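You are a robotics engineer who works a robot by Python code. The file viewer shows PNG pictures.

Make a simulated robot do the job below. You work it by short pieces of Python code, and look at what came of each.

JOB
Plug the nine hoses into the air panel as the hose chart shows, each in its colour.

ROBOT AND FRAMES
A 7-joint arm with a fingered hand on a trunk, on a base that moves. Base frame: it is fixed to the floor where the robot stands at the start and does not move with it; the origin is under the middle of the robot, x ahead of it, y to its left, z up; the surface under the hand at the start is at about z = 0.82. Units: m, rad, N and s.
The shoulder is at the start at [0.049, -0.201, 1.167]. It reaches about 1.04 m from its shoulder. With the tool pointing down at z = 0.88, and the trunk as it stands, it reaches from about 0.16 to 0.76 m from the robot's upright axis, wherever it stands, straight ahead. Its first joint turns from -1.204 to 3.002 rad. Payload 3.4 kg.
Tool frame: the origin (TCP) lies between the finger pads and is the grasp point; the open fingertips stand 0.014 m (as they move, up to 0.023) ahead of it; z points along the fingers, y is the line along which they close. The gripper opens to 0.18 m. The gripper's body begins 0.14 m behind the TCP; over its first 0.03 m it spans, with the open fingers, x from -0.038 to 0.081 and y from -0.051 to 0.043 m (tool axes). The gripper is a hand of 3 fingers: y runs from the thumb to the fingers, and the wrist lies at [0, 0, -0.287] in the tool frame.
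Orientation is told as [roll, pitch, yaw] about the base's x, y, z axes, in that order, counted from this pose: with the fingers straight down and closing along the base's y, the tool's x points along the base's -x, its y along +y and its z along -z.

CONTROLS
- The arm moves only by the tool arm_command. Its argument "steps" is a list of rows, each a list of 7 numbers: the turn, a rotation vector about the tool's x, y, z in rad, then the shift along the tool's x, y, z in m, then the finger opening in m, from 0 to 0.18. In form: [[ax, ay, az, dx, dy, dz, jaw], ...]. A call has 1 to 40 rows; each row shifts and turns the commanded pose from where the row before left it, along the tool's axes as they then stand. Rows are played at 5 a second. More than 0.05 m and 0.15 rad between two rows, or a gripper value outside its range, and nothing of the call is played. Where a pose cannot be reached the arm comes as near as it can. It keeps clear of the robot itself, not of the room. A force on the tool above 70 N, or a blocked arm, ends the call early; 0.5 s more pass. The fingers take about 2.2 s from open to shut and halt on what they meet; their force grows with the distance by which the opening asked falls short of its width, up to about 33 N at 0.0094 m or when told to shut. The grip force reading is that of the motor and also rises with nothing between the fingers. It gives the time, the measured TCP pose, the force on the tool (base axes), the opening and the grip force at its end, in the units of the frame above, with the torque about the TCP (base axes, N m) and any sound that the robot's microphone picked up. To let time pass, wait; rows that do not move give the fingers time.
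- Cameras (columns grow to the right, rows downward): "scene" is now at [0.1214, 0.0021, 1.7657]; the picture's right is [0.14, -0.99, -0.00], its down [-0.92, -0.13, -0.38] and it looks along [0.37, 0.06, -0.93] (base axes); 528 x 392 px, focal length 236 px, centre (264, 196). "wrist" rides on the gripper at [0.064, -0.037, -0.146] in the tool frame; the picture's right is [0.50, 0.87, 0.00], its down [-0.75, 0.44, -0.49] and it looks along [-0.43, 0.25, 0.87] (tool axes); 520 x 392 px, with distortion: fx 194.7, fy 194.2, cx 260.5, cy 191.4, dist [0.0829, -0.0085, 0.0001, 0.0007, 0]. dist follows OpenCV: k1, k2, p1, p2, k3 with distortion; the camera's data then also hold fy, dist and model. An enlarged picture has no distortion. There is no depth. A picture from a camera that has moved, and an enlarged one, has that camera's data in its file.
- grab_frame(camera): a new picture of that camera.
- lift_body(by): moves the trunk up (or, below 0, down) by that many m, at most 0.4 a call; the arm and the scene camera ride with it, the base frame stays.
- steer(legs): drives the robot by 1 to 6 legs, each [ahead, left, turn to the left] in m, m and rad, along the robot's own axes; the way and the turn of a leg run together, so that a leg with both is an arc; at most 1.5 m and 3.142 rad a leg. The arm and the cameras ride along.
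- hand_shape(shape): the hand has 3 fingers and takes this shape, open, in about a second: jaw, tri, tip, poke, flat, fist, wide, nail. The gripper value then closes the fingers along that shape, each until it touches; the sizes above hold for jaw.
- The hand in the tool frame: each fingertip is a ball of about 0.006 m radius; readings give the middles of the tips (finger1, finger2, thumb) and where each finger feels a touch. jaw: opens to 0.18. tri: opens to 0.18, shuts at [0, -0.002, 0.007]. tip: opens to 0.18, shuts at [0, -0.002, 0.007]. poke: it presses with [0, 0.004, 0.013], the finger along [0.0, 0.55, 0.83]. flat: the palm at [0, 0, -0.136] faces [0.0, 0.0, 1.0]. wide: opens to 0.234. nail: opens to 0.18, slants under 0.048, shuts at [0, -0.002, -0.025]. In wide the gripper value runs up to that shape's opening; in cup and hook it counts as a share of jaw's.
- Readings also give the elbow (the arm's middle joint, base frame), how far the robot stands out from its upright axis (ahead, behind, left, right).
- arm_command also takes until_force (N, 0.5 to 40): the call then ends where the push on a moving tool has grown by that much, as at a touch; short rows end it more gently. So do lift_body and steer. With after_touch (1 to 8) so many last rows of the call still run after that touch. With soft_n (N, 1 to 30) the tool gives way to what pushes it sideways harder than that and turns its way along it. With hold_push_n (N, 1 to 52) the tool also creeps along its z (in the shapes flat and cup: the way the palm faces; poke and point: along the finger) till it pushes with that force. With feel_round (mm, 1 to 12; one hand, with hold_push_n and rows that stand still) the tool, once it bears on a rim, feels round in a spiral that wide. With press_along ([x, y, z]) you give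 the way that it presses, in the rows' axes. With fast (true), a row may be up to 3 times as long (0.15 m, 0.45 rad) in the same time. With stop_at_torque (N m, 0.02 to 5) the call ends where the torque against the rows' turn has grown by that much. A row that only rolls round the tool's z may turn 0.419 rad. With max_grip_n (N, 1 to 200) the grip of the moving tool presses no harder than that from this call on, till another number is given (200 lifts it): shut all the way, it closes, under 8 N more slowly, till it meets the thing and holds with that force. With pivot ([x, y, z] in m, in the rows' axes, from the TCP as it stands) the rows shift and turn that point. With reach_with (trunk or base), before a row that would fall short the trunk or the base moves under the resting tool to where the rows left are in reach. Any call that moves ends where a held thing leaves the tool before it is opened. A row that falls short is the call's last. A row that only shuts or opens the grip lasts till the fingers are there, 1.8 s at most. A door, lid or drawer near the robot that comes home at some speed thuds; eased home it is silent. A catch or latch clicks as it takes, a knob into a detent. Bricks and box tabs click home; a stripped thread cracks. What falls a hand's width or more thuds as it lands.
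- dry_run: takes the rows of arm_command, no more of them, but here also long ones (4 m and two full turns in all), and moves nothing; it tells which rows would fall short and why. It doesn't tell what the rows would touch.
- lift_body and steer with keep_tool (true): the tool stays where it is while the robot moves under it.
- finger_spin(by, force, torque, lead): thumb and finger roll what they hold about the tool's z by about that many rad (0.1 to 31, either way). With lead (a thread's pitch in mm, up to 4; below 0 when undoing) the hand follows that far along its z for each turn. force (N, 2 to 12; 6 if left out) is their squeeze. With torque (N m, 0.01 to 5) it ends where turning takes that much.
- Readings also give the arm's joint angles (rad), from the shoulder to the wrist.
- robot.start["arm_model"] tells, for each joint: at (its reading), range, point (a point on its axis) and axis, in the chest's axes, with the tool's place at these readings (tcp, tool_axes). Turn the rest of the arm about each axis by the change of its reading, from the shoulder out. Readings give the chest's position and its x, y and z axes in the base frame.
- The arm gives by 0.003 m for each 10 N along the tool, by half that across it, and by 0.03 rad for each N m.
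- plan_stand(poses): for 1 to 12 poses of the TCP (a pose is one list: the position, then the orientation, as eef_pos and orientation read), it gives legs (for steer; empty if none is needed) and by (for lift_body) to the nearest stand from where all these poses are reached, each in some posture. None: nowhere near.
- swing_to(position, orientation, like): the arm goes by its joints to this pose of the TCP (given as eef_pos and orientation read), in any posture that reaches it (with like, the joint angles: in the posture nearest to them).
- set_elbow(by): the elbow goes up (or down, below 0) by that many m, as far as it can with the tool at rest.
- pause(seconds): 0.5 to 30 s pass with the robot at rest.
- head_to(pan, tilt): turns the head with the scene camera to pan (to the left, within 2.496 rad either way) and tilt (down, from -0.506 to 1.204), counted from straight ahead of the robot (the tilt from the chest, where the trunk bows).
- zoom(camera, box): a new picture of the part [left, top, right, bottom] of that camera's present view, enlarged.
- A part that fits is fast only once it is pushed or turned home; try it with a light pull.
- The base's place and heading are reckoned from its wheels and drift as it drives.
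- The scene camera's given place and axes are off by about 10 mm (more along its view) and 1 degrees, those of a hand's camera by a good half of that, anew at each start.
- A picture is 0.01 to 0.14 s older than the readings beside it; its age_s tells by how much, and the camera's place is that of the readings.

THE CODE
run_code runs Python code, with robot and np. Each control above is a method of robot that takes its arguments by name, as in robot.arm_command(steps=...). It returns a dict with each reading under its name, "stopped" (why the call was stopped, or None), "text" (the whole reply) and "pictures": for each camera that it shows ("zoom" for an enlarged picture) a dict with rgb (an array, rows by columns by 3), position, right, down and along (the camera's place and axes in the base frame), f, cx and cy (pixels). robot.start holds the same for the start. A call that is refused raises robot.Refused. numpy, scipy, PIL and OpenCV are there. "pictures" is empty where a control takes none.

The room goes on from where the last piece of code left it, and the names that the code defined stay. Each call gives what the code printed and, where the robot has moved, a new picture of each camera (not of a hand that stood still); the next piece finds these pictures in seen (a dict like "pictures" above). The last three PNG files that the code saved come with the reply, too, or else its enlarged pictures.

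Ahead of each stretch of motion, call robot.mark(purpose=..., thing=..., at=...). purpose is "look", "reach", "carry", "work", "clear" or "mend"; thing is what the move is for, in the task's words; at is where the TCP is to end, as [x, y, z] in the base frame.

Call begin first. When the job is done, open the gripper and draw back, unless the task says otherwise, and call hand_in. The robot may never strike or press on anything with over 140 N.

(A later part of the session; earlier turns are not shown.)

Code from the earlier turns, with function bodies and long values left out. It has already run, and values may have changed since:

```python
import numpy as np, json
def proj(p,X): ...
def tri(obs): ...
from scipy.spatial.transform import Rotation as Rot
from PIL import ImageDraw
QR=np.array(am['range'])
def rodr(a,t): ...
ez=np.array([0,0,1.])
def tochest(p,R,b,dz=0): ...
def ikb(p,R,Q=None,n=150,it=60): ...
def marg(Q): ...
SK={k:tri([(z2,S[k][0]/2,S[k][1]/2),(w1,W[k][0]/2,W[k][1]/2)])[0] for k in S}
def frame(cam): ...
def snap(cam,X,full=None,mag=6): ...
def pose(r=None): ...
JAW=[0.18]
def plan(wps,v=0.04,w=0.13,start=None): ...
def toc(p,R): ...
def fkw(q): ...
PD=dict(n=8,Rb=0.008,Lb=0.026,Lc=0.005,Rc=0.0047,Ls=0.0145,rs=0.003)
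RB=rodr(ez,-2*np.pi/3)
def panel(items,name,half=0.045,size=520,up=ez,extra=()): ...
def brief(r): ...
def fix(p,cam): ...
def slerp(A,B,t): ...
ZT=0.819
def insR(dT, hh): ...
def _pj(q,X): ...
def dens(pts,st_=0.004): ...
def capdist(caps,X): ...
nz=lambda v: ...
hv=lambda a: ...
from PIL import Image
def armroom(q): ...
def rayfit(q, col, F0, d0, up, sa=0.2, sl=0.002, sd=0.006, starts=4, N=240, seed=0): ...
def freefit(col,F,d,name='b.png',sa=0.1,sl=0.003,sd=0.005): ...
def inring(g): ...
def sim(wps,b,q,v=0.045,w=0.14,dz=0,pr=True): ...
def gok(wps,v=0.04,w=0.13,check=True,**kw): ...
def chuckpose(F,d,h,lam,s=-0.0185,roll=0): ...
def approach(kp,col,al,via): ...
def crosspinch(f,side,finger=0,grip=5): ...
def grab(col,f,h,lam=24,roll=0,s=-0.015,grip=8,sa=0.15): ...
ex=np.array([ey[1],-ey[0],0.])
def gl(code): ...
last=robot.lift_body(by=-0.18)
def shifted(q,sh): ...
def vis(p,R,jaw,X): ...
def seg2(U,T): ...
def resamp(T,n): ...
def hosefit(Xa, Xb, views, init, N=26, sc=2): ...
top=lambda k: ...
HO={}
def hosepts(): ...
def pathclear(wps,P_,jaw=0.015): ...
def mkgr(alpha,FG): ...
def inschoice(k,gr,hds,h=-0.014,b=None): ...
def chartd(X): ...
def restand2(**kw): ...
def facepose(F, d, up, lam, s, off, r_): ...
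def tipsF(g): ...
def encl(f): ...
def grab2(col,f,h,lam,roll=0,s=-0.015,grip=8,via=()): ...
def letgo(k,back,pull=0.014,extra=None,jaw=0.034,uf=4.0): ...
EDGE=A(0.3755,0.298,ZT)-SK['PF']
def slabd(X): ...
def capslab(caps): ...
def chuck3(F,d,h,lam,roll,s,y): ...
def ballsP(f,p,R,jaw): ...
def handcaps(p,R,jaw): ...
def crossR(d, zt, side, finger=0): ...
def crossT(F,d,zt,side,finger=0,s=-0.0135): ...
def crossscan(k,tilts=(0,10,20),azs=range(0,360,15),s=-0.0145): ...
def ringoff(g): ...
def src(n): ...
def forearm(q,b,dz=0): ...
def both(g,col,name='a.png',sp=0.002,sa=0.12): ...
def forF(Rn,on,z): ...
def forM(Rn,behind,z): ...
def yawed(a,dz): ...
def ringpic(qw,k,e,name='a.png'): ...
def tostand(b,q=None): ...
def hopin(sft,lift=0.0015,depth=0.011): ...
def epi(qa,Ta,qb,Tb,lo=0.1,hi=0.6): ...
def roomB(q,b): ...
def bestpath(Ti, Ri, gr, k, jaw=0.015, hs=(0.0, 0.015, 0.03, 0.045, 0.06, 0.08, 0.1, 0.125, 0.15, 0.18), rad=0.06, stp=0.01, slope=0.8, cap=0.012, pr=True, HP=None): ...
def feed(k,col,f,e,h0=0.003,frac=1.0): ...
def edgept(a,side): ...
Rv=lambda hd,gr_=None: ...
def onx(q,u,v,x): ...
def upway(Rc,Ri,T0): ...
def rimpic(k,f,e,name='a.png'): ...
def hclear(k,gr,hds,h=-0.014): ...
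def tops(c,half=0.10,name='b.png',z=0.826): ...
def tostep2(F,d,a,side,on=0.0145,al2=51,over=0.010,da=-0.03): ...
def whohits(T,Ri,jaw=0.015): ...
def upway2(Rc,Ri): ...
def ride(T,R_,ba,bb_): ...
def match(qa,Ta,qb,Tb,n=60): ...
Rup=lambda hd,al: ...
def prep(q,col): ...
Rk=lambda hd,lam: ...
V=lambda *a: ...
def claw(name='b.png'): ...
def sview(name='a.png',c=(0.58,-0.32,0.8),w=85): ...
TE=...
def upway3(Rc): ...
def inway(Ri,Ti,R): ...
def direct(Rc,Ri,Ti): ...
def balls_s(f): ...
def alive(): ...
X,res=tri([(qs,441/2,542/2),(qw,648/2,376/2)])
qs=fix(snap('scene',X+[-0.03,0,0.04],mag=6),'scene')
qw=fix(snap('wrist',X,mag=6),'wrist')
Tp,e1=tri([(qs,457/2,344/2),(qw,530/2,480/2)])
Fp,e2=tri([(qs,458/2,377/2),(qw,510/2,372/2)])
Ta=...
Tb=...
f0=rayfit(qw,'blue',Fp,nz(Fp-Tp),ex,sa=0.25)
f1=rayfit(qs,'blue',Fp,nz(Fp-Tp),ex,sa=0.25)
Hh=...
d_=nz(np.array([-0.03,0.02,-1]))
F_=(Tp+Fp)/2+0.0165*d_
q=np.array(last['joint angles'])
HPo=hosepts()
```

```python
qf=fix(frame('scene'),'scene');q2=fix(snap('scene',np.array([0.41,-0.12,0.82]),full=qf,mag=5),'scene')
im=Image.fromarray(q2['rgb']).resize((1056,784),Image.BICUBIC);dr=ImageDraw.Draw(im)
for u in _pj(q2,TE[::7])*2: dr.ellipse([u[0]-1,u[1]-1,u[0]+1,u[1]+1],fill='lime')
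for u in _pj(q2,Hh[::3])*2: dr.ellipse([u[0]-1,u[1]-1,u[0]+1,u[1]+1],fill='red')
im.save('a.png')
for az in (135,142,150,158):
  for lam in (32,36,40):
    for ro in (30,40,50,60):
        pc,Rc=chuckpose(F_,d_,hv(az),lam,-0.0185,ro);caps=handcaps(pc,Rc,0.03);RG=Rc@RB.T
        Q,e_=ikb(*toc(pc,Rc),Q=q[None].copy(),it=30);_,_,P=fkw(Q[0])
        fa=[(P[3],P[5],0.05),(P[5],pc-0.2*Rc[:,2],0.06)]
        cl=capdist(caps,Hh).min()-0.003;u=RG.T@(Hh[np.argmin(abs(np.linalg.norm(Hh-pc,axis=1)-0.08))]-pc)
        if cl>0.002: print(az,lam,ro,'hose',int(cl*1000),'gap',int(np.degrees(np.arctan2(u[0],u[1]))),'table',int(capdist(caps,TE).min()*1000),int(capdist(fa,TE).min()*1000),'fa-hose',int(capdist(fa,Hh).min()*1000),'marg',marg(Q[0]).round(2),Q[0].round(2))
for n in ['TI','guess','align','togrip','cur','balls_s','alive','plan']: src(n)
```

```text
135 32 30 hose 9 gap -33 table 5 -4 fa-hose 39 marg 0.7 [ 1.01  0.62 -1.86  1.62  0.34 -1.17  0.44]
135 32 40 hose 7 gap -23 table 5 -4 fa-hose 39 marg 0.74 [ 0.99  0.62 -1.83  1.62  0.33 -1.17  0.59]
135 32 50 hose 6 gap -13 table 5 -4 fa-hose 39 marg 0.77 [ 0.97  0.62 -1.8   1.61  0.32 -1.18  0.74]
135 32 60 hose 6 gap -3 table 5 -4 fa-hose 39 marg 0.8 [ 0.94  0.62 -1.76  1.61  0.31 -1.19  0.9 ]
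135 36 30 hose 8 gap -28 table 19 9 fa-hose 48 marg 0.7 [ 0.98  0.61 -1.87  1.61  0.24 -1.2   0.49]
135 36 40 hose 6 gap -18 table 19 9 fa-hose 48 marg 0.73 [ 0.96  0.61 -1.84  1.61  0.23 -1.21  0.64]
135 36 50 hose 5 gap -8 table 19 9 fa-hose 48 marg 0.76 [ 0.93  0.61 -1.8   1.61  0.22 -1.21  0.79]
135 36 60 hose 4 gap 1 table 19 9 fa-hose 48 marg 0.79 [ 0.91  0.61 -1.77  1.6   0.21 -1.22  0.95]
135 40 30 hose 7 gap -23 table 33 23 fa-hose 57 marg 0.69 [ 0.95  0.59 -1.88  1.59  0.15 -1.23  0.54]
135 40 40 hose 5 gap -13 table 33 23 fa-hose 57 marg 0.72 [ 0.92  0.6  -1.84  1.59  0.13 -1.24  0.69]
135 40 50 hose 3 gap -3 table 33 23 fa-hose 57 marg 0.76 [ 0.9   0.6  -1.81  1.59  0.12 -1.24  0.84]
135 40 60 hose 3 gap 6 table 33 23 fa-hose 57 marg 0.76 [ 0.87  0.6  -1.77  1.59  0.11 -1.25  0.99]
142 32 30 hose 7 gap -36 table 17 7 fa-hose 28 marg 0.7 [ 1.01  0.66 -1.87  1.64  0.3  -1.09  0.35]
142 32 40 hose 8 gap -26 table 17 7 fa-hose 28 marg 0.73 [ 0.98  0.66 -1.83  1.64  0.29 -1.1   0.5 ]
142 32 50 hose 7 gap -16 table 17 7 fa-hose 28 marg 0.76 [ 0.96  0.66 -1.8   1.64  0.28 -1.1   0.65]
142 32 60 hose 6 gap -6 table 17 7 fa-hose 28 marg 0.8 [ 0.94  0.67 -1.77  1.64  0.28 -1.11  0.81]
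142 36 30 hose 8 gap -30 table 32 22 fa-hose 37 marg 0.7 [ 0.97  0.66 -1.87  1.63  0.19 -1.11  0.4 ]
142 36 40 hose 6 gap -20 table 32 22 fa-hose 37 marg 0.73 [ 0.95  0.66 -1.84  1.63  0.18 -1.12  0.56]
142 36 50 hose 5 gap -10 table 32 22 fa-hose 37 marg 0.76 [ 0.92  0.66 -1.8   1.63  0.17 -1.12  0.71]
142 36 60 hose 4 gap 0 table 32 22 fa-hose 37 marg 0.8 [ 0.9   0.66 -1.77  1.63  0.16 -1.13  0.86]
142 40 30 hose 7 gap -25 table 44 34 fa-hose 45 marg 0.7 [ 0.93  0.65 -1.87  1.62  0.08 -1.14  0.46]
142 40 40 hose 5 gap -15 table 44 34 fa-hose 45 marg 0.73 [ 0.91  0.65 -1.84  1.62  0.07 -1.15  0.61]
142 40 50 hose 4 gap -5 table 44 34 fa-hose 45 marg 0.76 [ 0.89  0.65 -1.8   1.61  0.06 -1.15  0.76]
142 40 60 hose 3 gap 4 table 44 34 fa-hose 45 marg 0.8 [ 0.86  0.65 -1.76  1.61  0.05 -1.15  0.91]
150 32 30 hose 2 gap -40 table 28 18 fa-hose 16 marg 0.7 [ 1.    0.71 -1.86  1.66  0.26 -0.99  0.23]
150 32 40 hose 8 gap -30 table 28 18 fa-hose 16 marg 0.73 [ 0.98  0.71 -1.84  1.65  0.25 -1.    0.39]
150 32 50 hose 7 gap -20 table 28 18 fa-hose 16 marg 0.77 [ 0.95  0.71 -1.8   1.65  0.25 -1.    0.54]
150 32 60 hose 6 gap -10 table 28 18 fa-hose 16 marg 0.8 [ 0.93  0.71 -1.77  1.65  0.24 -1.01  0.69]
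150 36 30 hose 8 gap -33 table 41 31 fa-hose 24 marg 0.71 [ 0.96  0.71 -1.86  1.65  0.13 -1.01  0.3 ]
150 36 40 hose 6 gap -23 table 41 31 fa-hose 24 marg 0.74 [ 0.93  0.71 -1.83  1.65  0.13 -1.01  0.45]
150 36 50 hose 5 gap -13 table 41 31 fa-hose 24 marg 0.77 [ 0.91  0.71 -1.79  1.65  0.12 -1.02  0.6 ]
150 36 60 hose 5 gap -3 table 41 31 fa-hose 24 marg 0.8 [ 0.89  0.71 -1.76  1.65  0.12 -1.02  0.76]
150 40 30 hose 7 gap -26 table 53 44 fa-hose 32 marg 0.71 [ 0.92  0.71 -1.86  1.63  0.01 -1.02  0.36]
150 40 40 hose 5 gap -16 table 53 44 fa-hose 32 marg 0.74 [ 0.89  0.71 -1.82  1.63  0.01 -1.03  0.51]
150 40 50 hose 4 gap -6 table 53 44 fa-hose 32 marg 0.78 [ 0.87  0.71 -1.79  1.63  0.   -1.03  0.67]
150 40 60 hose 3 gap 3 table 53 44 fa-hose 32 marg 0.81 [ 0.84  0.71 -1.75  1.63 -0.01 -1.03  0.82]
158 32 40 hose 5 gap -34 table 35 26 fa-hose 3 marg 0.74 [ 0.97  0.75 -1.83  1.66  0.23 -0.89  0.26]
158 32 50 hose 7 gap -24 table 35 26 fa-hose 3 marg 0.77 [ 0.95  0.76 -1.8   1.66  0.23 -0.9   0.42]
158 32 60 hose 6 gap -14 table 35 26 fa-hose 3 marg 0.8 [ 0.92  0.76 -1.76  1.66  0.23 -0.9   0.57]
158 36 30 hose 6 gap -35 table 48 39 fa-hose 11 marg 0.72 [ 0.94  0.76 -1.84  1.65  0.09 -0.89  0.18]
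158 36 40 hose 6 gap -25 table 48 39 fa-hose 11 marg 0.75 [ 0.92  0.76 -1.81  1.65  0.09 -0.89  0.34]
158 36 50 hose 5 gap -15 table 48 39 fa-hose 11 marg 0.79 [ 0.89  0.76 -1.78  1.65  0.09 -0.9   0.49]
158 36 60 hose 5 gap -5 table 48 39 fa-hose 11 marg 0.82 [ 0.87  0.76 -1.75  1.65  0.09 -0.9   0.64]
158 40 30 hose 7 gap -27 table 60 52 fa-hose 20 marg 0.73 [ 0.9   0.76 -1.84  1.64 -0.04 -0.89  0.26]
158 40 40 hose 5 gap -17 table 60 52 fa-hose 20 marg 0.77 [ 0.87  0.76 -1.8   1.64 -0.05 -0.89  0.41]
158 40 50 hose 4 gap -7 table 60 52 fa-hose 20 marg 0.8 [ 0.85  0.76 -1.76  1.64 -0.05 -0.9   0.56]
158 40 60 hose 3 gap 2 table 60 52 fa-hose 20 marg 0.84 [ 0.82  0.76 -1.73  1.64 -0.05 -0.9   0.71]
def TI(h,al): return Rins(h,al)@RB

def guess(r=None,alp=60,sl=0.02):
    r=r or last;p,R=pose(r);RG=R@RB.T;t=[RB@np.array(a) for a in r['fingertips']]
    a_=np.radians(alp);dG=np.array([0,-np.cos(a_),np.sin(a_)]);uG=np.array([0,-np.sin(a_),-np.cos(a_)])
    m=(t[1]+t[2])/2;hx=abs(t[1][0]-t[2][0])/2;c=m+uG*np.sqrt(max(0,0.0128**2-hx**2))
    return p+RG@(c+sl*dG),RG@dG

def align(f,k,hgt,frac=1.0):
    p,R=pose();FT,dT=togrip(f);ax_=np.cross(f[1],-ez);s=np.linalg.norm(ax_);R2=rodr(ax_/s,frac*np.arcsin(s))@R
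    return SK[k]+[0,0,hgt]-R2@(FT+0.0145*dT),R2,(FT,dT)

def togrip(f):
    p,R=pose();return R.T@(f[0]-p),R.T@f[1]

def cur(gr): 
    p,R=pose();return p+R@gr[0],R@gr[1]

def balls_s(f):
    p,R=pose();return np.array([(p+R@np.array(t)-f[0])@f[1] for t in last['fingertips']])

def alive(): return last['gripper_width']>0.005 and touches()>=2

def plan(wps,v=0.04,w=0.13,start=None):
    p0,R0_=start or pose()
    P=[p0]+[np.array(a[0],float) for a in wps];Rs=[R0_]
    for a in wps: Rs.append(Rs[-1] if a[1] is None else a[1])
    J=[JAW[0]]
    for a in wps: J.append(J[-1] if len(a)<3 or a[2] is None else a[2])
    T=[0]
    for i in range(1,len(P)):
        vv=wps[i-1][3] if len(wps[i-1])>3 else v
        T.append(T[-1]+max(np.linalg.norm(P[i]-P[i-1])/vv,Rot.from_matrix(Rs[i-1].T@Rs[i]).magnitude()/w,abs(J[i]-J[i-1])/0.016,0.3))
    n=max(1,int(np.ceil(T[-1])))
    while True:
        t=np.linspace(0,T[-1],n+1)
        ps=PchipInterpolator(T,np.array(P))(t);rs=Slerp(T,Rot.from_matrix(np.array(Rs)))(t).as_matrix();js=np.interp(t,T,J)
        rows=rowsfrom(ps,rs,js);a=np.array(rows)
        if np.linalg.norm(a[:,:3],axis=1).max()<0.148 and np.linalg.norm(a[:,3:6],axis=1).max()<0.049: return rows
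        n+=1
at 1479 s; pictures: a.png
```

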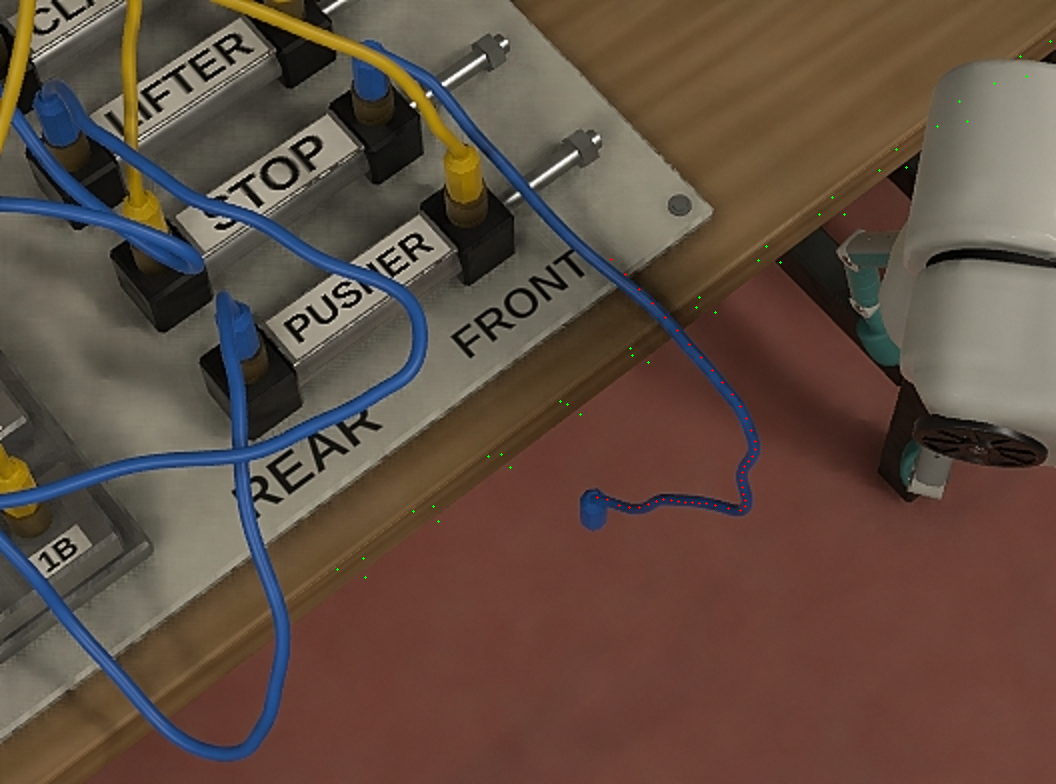

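```python
AZ,LAM,RO=148,33,40
pc,Rc=chuckpose(F_,d_,hv(AZ),LAM,-0.0185,RO);RG=Rc@RB.T
pre=pc-0.024*RG[:,1]-0.018*RG[:,2];print(pc,pre,RG[:,1])
Rr=lambda hd,lam,ro:chuckpose(np.zeros(3),-ez,hv(hd),lam,0,ro)[1]
W=[(np.array([0.285,-0.275,0.69]),Rr(140,15,8),0.042),(np.array([0.285,-0.19,0.625]),Rr(150,23,20),0.042),(np.array([0.345,-0.125,0.585]),Rr(150,31,34),0.042),(pre,Rc,0.042,0.025)]
print('hose',pathclear(W,Hh,0.042));print('table',pathclear(W,TE,0.042))
b2=np.array(last['robot x, y, heading']);sim(W,b2,q)
def armclear(wps,P_):
    p,R=pose();q=np.array(last['joint angles']);out=[]
    for r_ in plan(wps,0.03,0.1):
        p=p+R@np.array(r_[3:6]);R=R@Rot.from_rotvec(r_[:3]).as_matrix();Q,e_=ikb(*toc(p,R),Q=q[None].copy(),it=15);q=Q[0];_,_,P=fkw(q)
        out.append(int(1000*capdist([(P[3],P[5],0.05),(P[5],p-0.2*R[:,2],0.06)],P_).min()))
    return out
print('arm-hose',armclear(W,Hh));print('arm-table',armclear(W,TE))
print(robot.dry_run(steps=plan(W,0.035,0.12))['text'])
```

```text
[ 0.43573141 -0.179285    0.53755207] [ 0.42268226 -0.15294744  0.54355645] [ 0.21637868 -0.89366305  0.39312419]
hose [66, 59, 52, 45, 37, 29, 21, 15, 14, 15, 20, 29, 37, 45, 52, 57, 61, 63, 62, 55, 42, 26, 13]
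table [32, 43, 52, 58, 63, 67, 71, 75, 80, 86, 91, 96, 98, 97, 93, 87, 80, 74, 70, 67, 64, 50, 34]
10 rows; end [ 0.94  0.7  -1.81  1.73  0.21 -1.11  0.44  0.    0.95] min margins [1.61 1.1  0.63 0.29 1.97 0.75 2.56] err 0.0 elbow 0.95
arm-hose [108, 101, 92, 83, 81, 86, 95, 99, 103, 102, 93, 82, 68, 48]
arm-table [108, 110, 110, 110, 113, 118, 122, 112, 96, 82, 67, 54, 40, 27]
every row is in reach
fingertips at the last pose, as now bent (base frame): [[0.421, -0.131, 0.526], [0.451, -0.16, 0.55], [0.409, -0.176, 0.535]]
at 1479 s; pictures: scene, wrist
```

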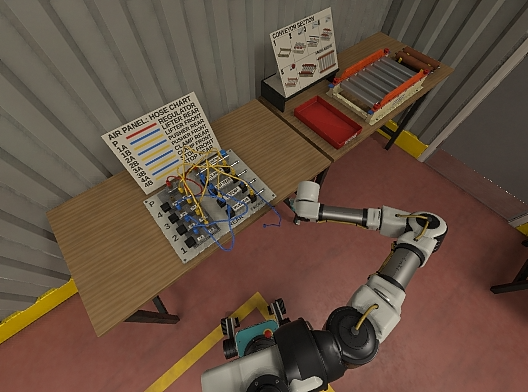

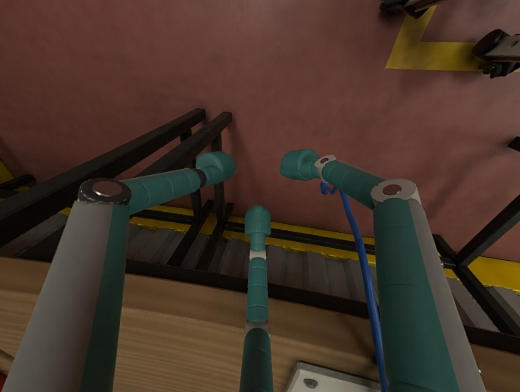

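```python
pre2=pc-0.036*RG[:,1]-0.024*RG[:,2]
W=[(np.array([0.28,-0.275,0.69]),Rr(140,15,8),0.042),(np.array([0.28,-0.19,0.625]),Rr(150,23,20),0.042),(np.array([0.345,-0.125,0.585]),Rr(150,31,34),0.042),(pre2,Rc,0.042,0.022)]
robot.mark(purpose='reach',thing='blue hose plug, hanging',at=pc.tolist())
r=gok(W,v=0.032,w=0.12);brief(r)
qw2=fix(snap('wrist',F_-0.016*d_,mag=5),'wrist');qs2=fix(snap('scene',F_-0.016*d_,mag=6),'scene')
g=freefit('blue',F_,d_,sa=0.15,sl=0.005,sd=0.005);inring(g)
Image.fromarray(qs2['rgb']).resize((1056,784),Image.BICUBIC).save('a.png')
Image.fromarray(np.clip((qw2['rgb']/255.)**0.7*255,0,255).astype(np.uint8)).resize((1040,784),Image.BICUBIC).save('c.png')
```

```text
went 13 rows; err mm [ 0.5 -0.7  1.9] deg [ 0.2 -0.1 -0.2] F [0.3, 0.7, 0.6] stop None q [0.909, 0.681, -1.792, 1.738, 0.183, -1.148, 0.443]
  p [0.418, -0.1413, 0.5459] F [0.3, 0.7, 0.6] T [0.03, 0.01, -0.01] w 0.042 g 0.1
  tipsG [[0.1, -28.1, 6.7], [24.4, 14.1, 8.4], [-23.9, 13.2, 6.9]]
scores [28.7, 28.6, 28.6] ang [0.  0.1 0.1] F [ 0.4393 -0.1792  0.5179] d [ 0.02  0.   -1.  ] moved [0.1 2.3 4.2]
axis in tip plane [ 8.9 44. ] s -42.3 [-0.31 -0.39  0.86]
at 1483 s; pictures: scene, wrist, b.png, a.png, c.png
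```

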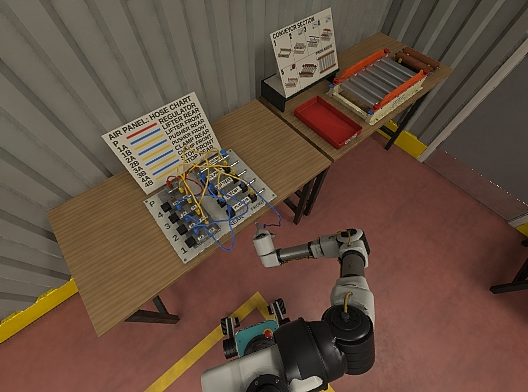

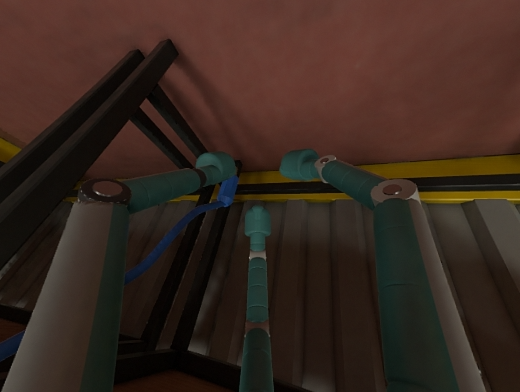

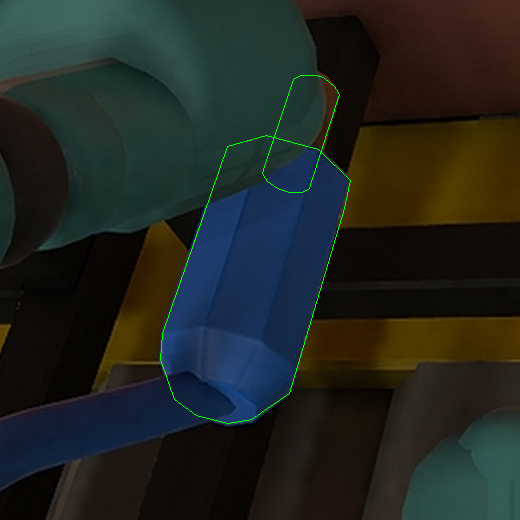

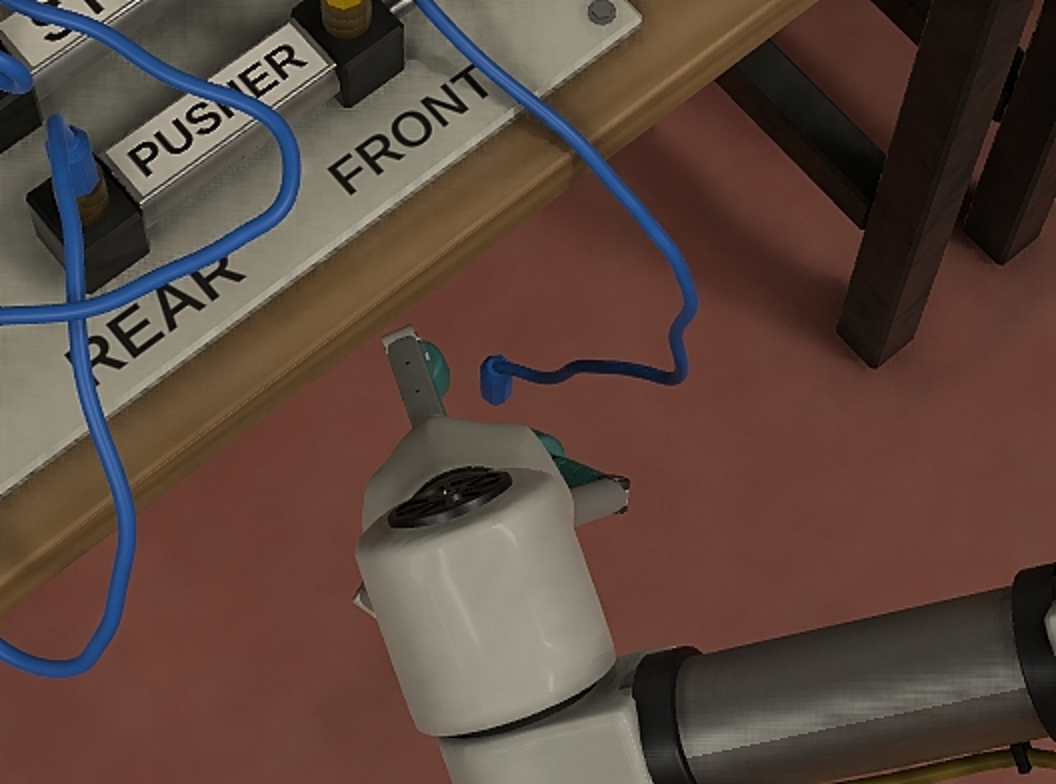

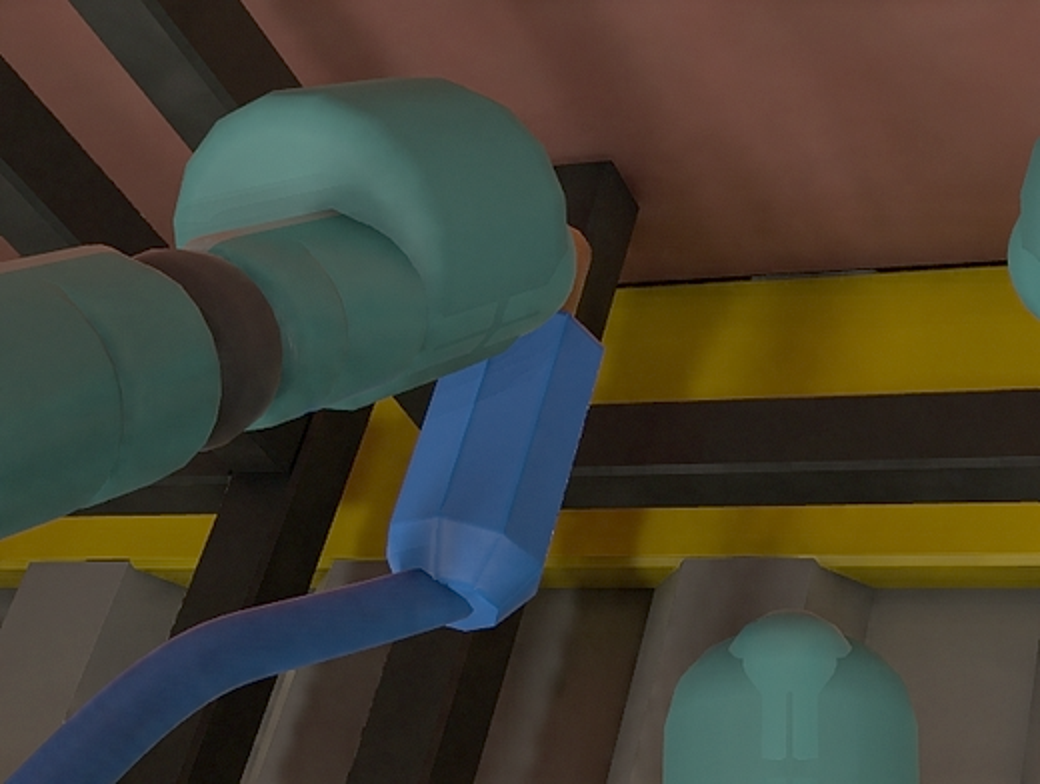

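```python
im=Image.new('RGB',(1000,900),'white');dr=ImageDraw.Draw(im)
uv=lambda X:(500-(X[1]-0.0)*1700,880-(X[0]-0.29)*1700)
cols={'A':'blue','B':'orange','P':'red'}
for k,H_ in HO.items():
    Hd=dens(H_,0.004);dr.line([uv(x) for x in Hd],fill=cols[k[-1]],width=4)
    for x in dens(H_,0.004)[::14]: dr.text((uv(x)[0]+4,uv(x)[1]),'%d'%(x[2]*1000),fill='black')
for k,x in SK.items():
    u=uv(x);dr.ellipse([u[0]-9,u[1]-9,u[0]+9,u[1]+9],outline='green',width=3);dr.text((u[0]-28,u[1]-16),k,fill='green')
im.save('a.png');print({k:v.round(3).tolist() for k,v in SK.items()})
sview('b.png',c=(0.58,0.0,0.92),w=62)
```

```text
{'P': [0.736, 0.131, 0.881], '4A': [0.669, 0.152, 0.881], '4B': [0.672, 0.102, 0.881], '3A': [0.602, 0.148, 0.881], '3B': [0.604, 0.098, 0.881], '2A': [0.534, 0.144, 0.881], '2B': [0.537, 0.094, 0.881], '1A': [0.466, 0.14, 0.881], '1B': [0.469, 0.09, 0.881], 'REG': [0.748, -0.005, 0.881], 'CR': [0.679, -0.007, 0.881], 'CF': [0.686, -0.127, 0.881], 'LR': [0.611, -0.011, 0.881], 'LF': [0.618, -0.131, 0.881], 'SR': [0.543, -0.015, 0.881], 'SF': [0.55, -0.135, 0.881], 'PR': [0.475, -0.019, 0.881], 'PF': [0.482, -0.139, 0.881]}
at 1483 s; pictures: a.png, b.png
```

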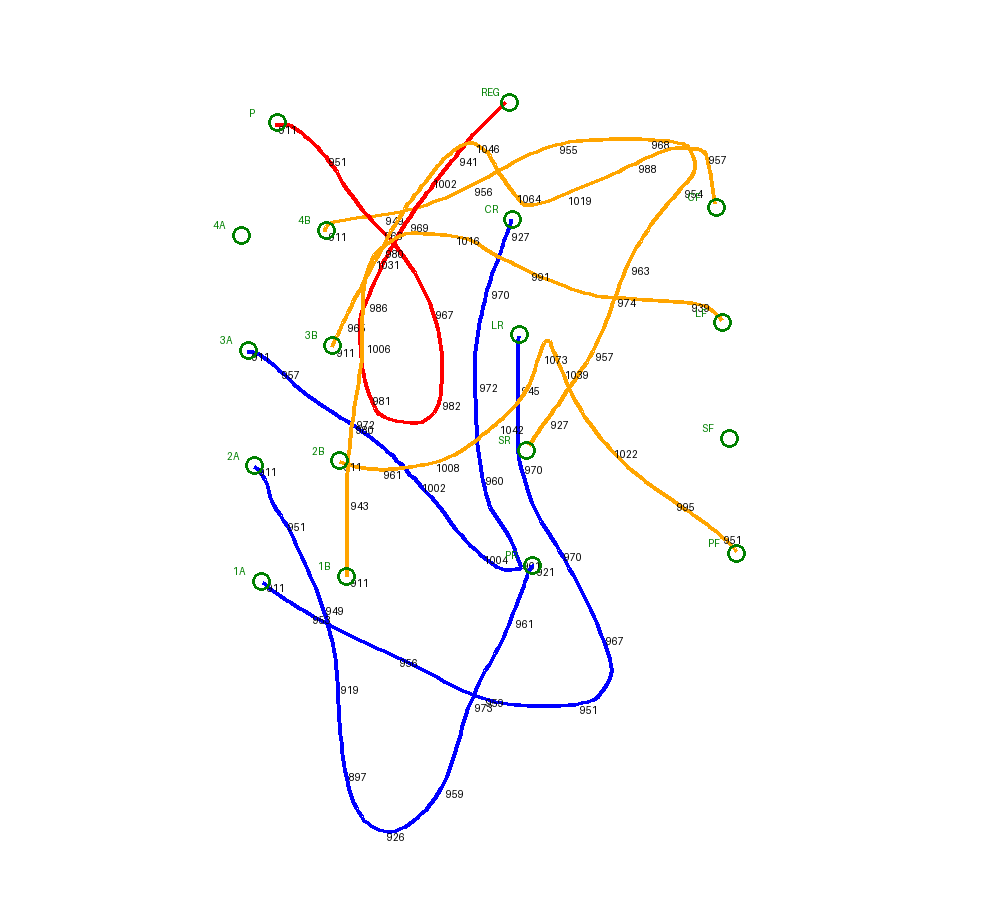

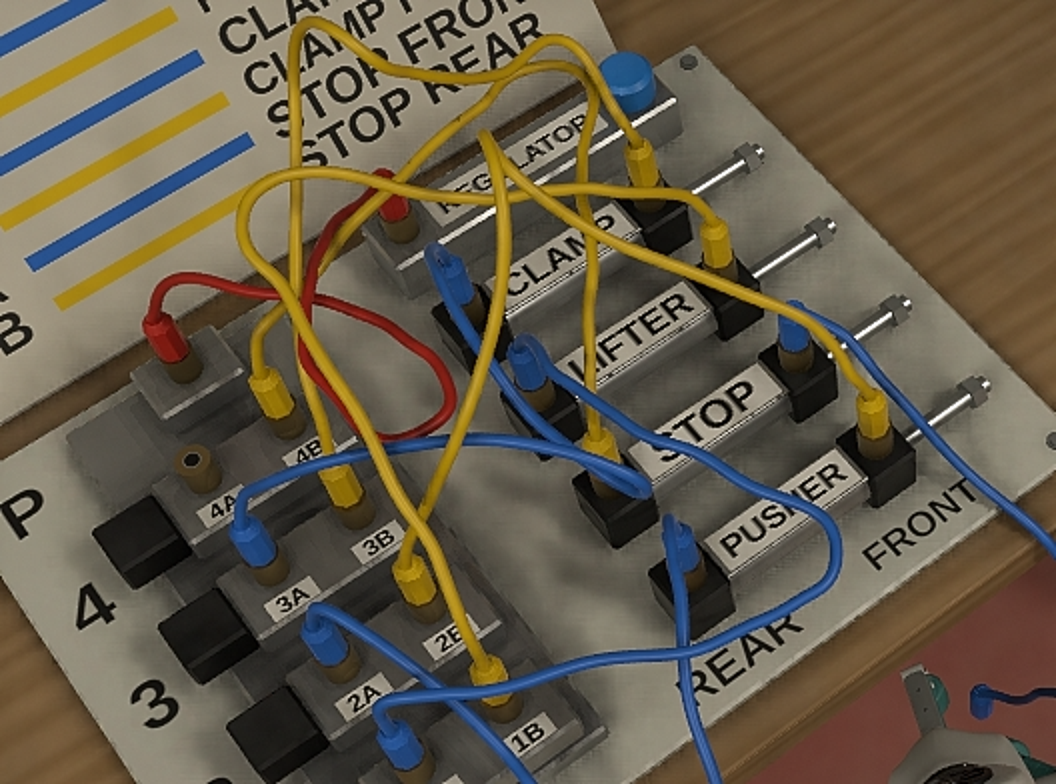

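```python
k='4A';q=np.array(last['joint angles']);b2=np.array(last['robot x, y, heading']);print(b2,last['chest'] if 'chest' in last else list(last.keys()))
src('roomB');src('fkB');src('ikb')
def grG(dG,s=0.0185): dG=nz(np.array(dG));return RB.T@(np.array([0,0.001,0.007])+s*dG),RB.T@dG
for b in (b2,b2+[0.04,0,0],b2+[0.07,0,0]):
  for dG in ((-0.2,-0.27,0.94),(0,-0.34,0.94),(-0.1,-0.12,0.99)):
    gr=grG(dG);o=[]
    for hd in (100,115,130,145,160):
        Ri=insR(gr[1],hv(hd+180));Ti=SK[k]+[0,0,0.004]-Ri@(gr[0]+0.0145*gr[1])
        v=[]
        for h in (-0.02,0.08):
            Q,e=ikb(*tochest(Ti+[0,0,h],Ri,b,0),Q=np.array([[1.3,1.3,-1.6,1.0,1.2,-1.3,0]]),it=40);v.append('%.2f'%Q[0][3] if e[0]<1e-3 else ' -- ')
        o.append('%d:'%hd+'/'.join(v))
    print(b.round(2),dG,o)
gr=grG((-0.2,-0.27,0.94));hclear(k,gr,(100,115,130,145,160,175))
gr=grG((-0.1,-0.12,0.99));hclear(k,gr,(100,115,130,145,160,175))
```

```text
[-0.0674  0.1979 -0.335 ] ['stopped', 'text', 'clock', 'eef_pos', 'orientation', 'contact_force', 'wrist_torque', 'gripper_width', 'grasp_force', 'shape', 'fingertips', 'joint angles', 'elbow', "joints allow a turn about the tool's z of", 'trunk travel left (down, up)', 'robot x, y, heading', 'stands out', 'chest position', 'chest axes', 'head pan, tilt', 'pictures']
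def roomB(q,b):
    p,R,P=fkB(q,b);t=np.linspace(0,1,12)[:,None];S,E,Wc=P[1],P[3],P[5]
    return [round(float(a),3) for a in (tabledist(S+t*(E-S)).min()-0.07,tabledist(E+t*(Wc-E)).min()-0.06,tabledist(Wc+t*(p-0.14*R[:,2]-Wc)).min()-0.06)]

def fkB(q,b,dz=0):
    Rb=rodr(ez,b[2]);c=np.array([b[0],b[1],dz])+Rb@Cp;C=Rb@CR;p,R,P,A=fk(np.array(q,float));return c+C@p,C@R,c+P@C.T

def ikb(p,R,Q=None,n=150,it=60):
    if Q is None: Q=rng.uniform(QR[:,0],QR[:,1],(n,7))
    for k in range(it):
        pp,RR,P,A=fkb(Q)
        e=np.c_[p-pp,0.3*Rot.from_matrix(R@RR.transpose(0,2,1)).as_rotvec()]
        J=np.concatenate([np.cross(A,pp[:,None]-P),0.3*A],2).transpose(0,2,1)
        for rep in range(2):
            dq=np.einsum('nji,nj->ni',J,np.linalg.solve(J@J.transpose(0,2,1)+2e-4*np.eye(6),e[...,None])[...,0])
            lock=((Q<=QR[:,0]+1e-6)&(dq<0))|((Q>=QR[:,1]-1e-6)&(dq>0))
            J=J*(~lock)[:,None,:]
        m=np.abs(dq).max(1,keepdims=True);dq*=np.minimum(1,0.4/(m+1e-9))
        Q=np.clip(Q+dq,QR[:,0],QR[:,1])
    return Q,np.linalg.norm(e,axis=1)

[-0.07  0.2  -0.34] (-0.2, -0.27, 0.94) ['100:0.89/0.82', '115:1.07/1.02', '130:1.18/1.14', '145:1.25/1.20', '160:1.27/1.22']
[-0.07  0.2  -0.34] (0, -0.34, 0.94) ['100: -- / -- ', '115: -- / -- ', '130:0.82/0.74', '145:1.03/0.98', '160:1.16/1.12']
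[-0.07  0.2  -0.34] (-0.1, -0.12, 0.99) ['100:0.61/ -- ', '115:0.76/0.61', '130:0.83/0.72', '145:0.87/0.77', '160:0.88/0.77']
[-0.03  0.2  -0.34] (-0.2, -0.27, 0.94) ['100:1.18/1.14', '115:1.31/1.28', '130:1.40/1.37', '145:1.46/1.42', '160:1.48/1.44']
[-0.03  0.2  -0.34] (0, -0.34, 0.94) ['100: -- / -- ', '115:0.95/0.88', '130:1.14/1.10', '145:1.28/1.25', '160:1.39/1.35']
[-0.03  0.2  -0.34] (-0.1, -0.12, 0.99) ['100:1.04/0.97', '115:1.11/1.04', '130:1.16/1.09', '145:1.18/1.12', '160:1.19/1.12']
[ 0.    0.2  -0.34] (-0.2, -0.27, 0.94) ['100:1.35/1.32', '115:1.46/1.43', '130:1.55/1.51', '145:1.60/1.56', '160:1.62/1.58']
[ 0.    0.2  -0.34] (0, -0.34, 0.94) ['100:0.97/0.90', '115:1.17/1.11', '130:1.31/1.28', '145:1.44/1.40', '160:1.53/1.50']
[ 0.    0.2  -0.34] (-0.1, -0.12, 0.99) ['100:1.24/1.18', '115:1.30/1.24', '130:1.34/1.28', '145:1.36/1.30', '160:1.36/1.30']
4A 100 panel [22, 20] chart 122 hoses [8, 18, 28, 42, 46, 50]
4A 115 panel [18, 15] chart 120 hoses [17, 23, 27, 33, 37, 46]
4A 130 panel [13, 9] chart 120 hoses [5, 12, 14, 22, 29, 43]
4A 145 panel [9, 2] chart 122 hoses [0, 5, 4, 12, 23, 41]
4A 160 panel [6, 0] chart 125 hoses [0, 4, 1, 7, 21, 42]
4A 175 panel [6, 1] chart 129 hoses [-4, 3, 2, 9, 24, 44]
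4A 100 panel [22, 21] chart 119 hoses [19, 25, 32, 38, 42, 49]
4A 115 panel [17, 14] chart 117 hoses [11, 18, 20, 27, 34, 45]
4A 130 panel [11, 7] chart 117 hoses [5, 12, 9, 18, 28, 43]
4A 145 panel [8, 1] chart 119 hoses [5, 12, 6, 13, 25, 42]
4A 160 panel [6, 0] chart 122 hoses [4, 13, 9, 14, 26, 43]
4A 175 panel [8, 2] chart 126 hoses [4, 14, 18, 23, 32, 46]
at 1483 s; pictures: none, as the robot has not moved
```

```python
d1=nz(g[1]+0.5*d_);F1=g[0]*0.75+F_*0.25
pc,Rc=chuckpose(F1,d1,hv(AZ),LAM,-0.0185,RO);RG=Rc@RB.T;p,R=pose()
W=[(pc-0.016*RG[:,1]-0.008*RG[:,2]-0.001*RG[:,0],Rc,0.038),(pc,Rc,0.030)]
plugp=dens(np.array([F1,F1-0.03*d1]),0.002)
print('hose',pathclear(W,Hh+(F1-F_),0.034),'plug',np.array(pathclear(W,plugp,0.034))-5,'table',pathclear(W,TE),'arm',armclear(W,TE))
r=gok(W,v=0.011,check=False,until_force=5);brief(r)
g=freefit('blue',F1,d1,sa=0.1,sl=0.003,sd=0.003);o,sx=inring(g)
qs2=fix(snap('scene',F1-0.016*d_,mag=6),'scene');Image.fromarray(qs2['rgb']).resize((1056,784),Image.BICUBIC).save('a.png')
qw2=fix(snap('wrist',F1-0.016*d_,mag=4),'wrist');Image.fromarray(np.clip((qw2['rgb']/255.)**0.7*255,0,255).astype(np.uint8)).resize((1040,784),Image.BICUBIC).save('c.png')
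```

```text
hose [11, 5, 8] plug [ 4 -1  3] table [38, 36, 32] arm [32, 25]
went 4 rows; err mm [ 0.4 -0.  -2.3] deg [-0.1  0.1  0.3] F [-1.1, -1.1, 0.3] stop None q [0.922, 0.705, -1.796, 1.662, 0.155, -1.047, 0.45]
  p [0.4354, -0.1773, 0.5382] F [-1.1, -1.1, 0.3] T [0.0, -0.02, 0.01] w 0.0288 g 0.0
  tipsG [[0.5, -20.6, 7.9], [18.3, 9.4, 8.4], [-18.6, 11.4, 8.3]]
scores [36.8, 36.8, 36.7] ang [0.  0.2 0.1] F [ 0.4363 -0.1796  0.5183] d [ 0.02 -0.02 -1.  ] moved [-2.9  0.1  1.4]
axis in tip plane [-2.7 -1. ] s -12.7 [-0.35 -0.39  0.85]
at 1485 s; pictures: scene, wrist, b.png, a.png, c.png
```

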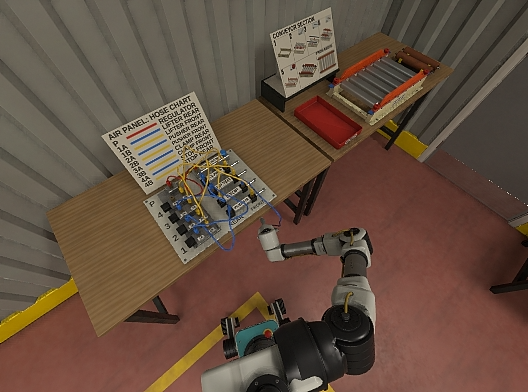

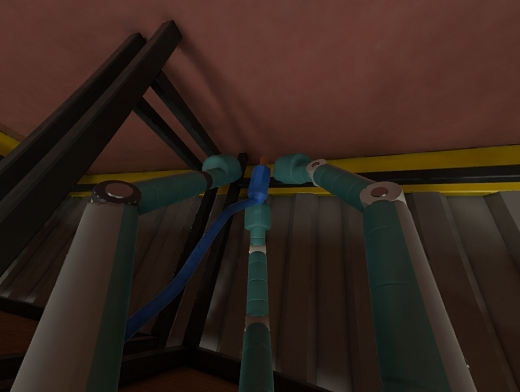

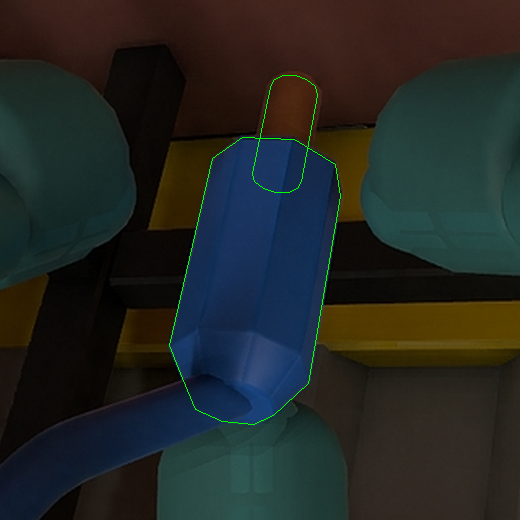

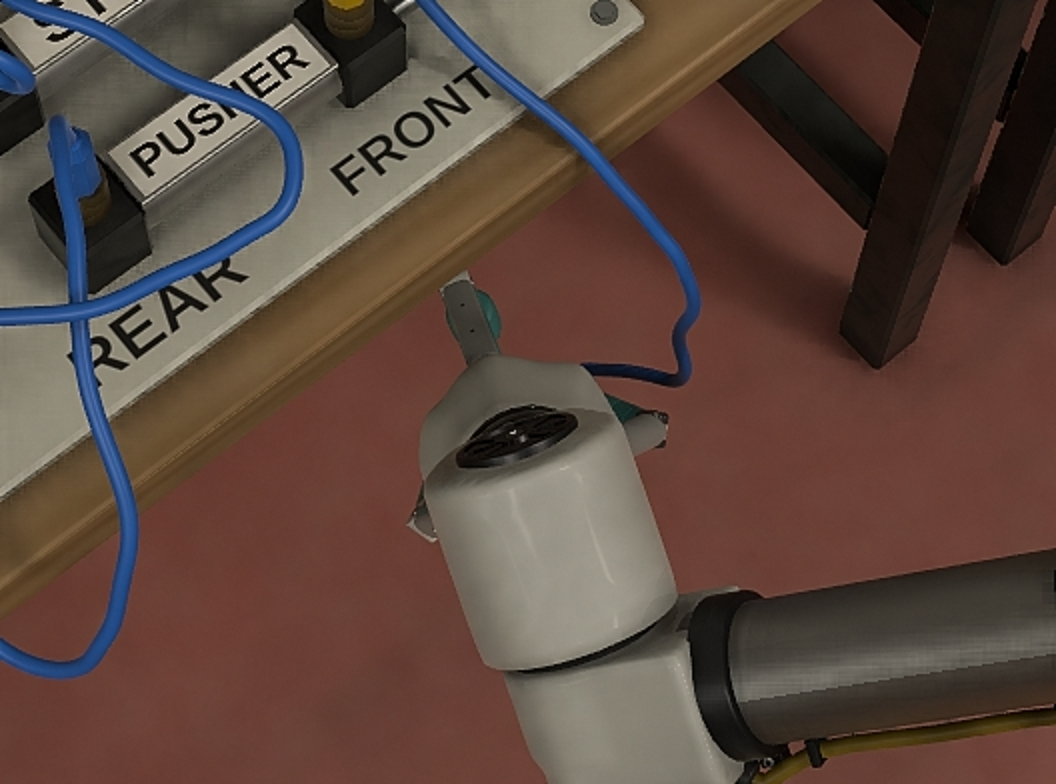

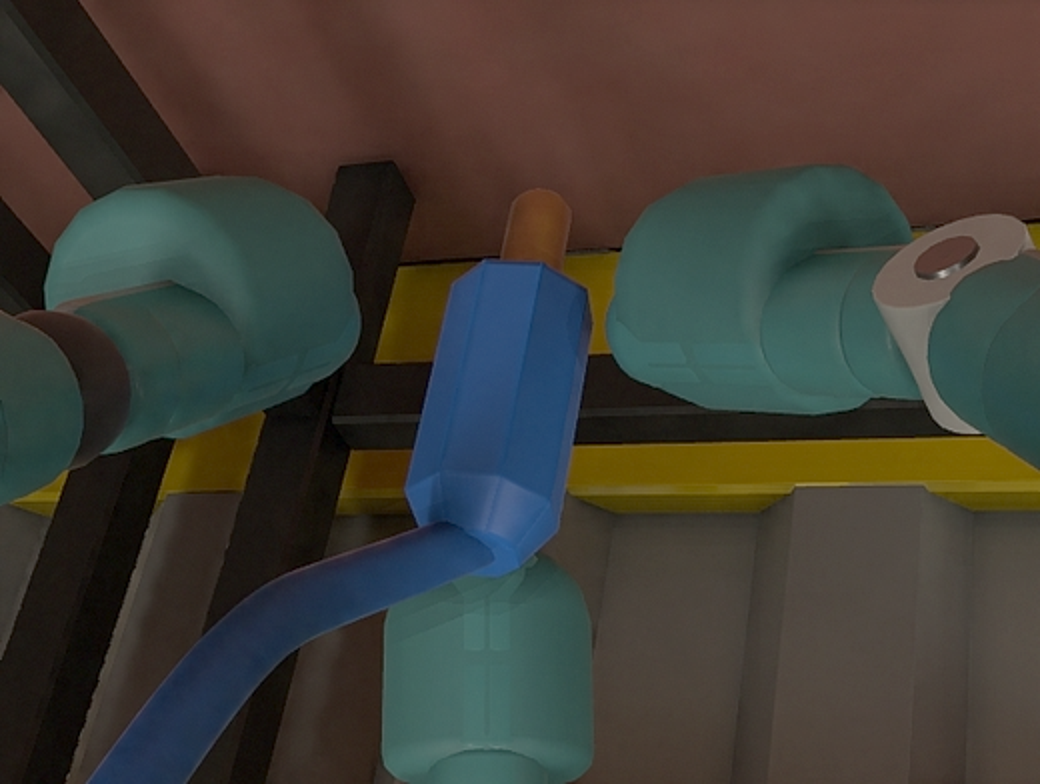

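```python
print(PD)
d1=nz(g[1]+d1*0.5);F1=g[0]+[0.0007,0,0]
pc,Rc=chuckpose(F1,d1,hv(AZ),31,-0.018,38);p,R=pose();print('shift',((pc-p)*1000).round(1));W=[(pc,Rc,0.0288)]
print('hose',pathclear(W,Hh+(F1-F_),0.029),'table',pathclear(W,TE),'arm',armclear(W,TE))
JAW[0]=0.030
r=gok([(pc,Rc,0.030)],v=0.006,w=0.03,check=False,until_force=5);brief(r)
g=freefit('blue',F1,d1,sa=0.08,sl=0.003,sd=0.003);o,sx=inring(g);print(balls_s(g))
```

```text
{'n': 8, 'Rb': 0.008, 'Lb': 0.026, 'Lc': 0.005, 'Rc': 0.0047, 'Ls': 0.0145, 'rs': 0.003}
shift [-2.6  0.4  3.4]
hose [6] table [30] arm [23]
went 2 rows; err mm [-1.7 -1.  -0.3] deg [ 0.2  0.  -0.1] F [-0.3, 0.6, -0.2] stop None q [0.941, 0.707, -1.812, 1.677, 0.187, -1.059, 0.4]
  p [0.4311, -0.1779, 0.5413] F [-0.3, 0.6, -0.2] T [-0.02, -0.01, -0.04] w 0.0288 g 0.0
  tipsG [[0.5, -20.6, 7.9], [18.3, 9.4, 8.4], [-18.6, 11.4, 8.3]]
scores [34.8, 34.7, 34.7] ang [0.  0.  0.1] F [ 0.4364 -0.1787  0.5184] d [ 0.01 -0.02 -1.  ] moved [-0.6  0.9  0.2]
axis in tip plane [ 2.5 -0.6] s -17.5 [-0.32 -0.4   0.86]
[-0.00802407 -0.02540331 -0.01441387]
at 1486 s; pictures: scene, wrist, b.png
```

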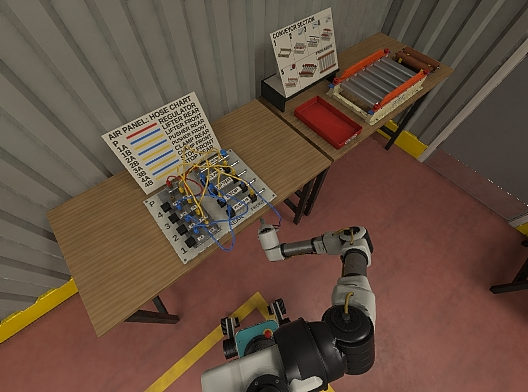

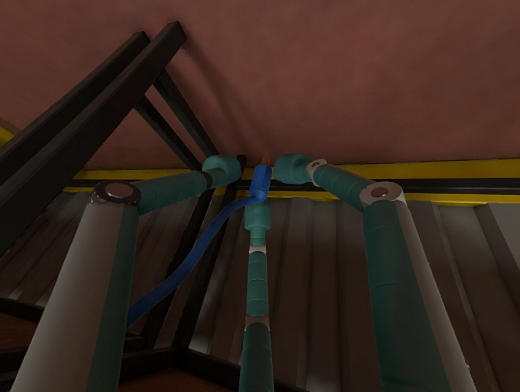

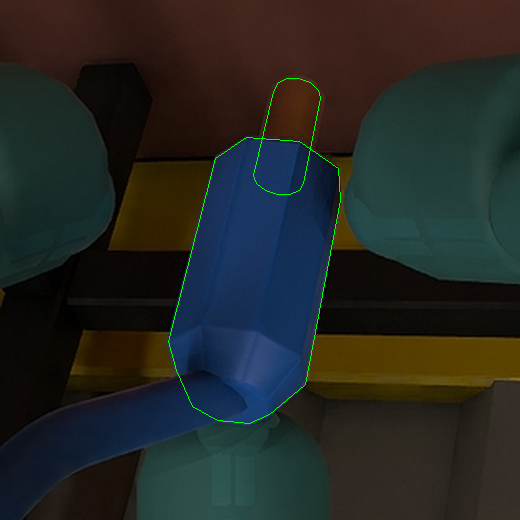

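```python
def pickhd(gr):
    for hd in range(105,165,5):
        Ri=insR(gr[1],hv(hd+180));Ti=SK[k]+[0,0,0.004]-Ri@(gr[0]+0.0145*gr[1]);ok=True
        for h in (-0.02,0.08):
            Q,e=ikb(*tochest(Ti+[0,0,h],Ri,b2,0),Q=np.array([[1.3,1.3,-1.6,1.0,1.2,-1.3,0]]),it=40);ok&=bool(e[0]<1e-3 and Q[0][3]>0.7)
        if ok: return hd,Ti,Ri
    return hd,Ti,Ri
def carryW(Ti,Ri):
    p,R=pose();A=np.array
    Rl=rodr(np.cross(ez,hv(170)),np.radians(6))@Ri
    return [(p+[-0.06,0.02,0.04],R,None),(A([0.32,-0.165,0.69]),Rr(150,23,34),None),(A([0.305,-0.185,0.85]),Rr(150,14,30),None),(A([0.36,-0.19,0.99]),Rr(150,14,30),None),
            (A([0.47,-0.16,1.11]),Rr(150,17,30),None),(A([0.585,-0.05,1.15]),slerp(Rr(150,20,30),Rl,0.5),None),(A([0.645,0.09,1.115]),Rl,None),(Ti+[-0.003,0.008,0.075],Ri,None,0.025)]
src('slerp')
for dG in ((-0.2,-0.27,0.94),(0,-0.34,0.94),(-0.1,-0.12,0.99)):
    gr=grG(dG);hd,Ti,Ri=pickhd(gr);W=carryW(Ti,Ri);print(dG,hd,Ti.round(3))
    sim(W,b2,np.array(last['joint angles']),v=0.04,w=0.13)
    rows=plan(W,0.04,0.13);print(len(rows),robot.dry_run(steps=rows[:40])['text'].split('\n')[0])
    print('hoses',min(pathclear(W,HPo)),'table',min(pathclear(W,TE)),'arm',min(armclear(W,TE)),min(armclear(W,HPo)))
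    p,R=pose();cl=[];ds=[]
    for r_ in plan(W,0.015,0.06):
        p=p+R@np.array(r_[3:6]);R=R@Rot.from_rotvec(r_[:3]).as_matrix();cl.append(np.linalg.norm(HPo-(p+R@(gr[0]+0.0145*gr[1])),axis=1).min());ds.append(np.linalg.norm(p+R@(gr[0]-0.031*gr[1])-SK['SF']-[0,0,0.033]))
    print('tip-hoses',int(min(cl)*1000),'max span',max(ds).round(3),ds[0].round(3),ds[-1].round(3))
bestpath(Ti,Ri,gr,k,hs=(0.0,0.015,0.03,0.05,0.075))
```

```text
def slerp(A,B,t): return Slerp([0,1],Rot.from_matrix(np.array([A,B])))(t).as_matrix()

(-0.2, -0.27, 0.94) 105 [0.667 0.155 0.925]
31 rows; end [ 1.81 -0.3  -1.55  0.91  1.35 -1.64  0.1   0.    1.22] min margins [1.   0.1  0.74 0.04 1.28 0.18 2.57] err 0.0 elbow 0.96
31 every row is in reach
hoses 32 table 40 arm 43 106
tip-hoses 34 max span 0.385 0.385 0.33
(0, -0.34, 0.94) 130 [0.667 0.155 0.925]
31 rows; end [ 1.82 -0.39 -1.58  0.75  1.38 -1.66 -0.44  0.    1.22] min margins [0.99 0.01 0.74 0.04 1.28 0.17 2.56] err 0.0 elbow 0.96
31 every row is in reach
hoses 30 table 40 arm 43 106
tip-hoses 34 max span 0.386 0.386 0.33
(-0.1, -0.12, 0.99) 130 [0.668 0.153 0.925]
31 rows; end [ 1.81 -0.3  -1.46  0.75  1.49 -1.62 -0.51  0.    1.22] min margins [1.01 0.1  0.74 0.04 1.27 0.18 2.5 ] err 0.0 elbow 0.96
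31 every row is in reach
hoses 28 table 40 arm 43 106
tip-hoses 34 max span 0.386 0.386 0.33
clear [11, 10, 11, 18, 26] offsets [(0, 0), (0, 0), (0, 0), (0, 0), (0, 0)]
at 1486 s; pictures: scene, wrist
```

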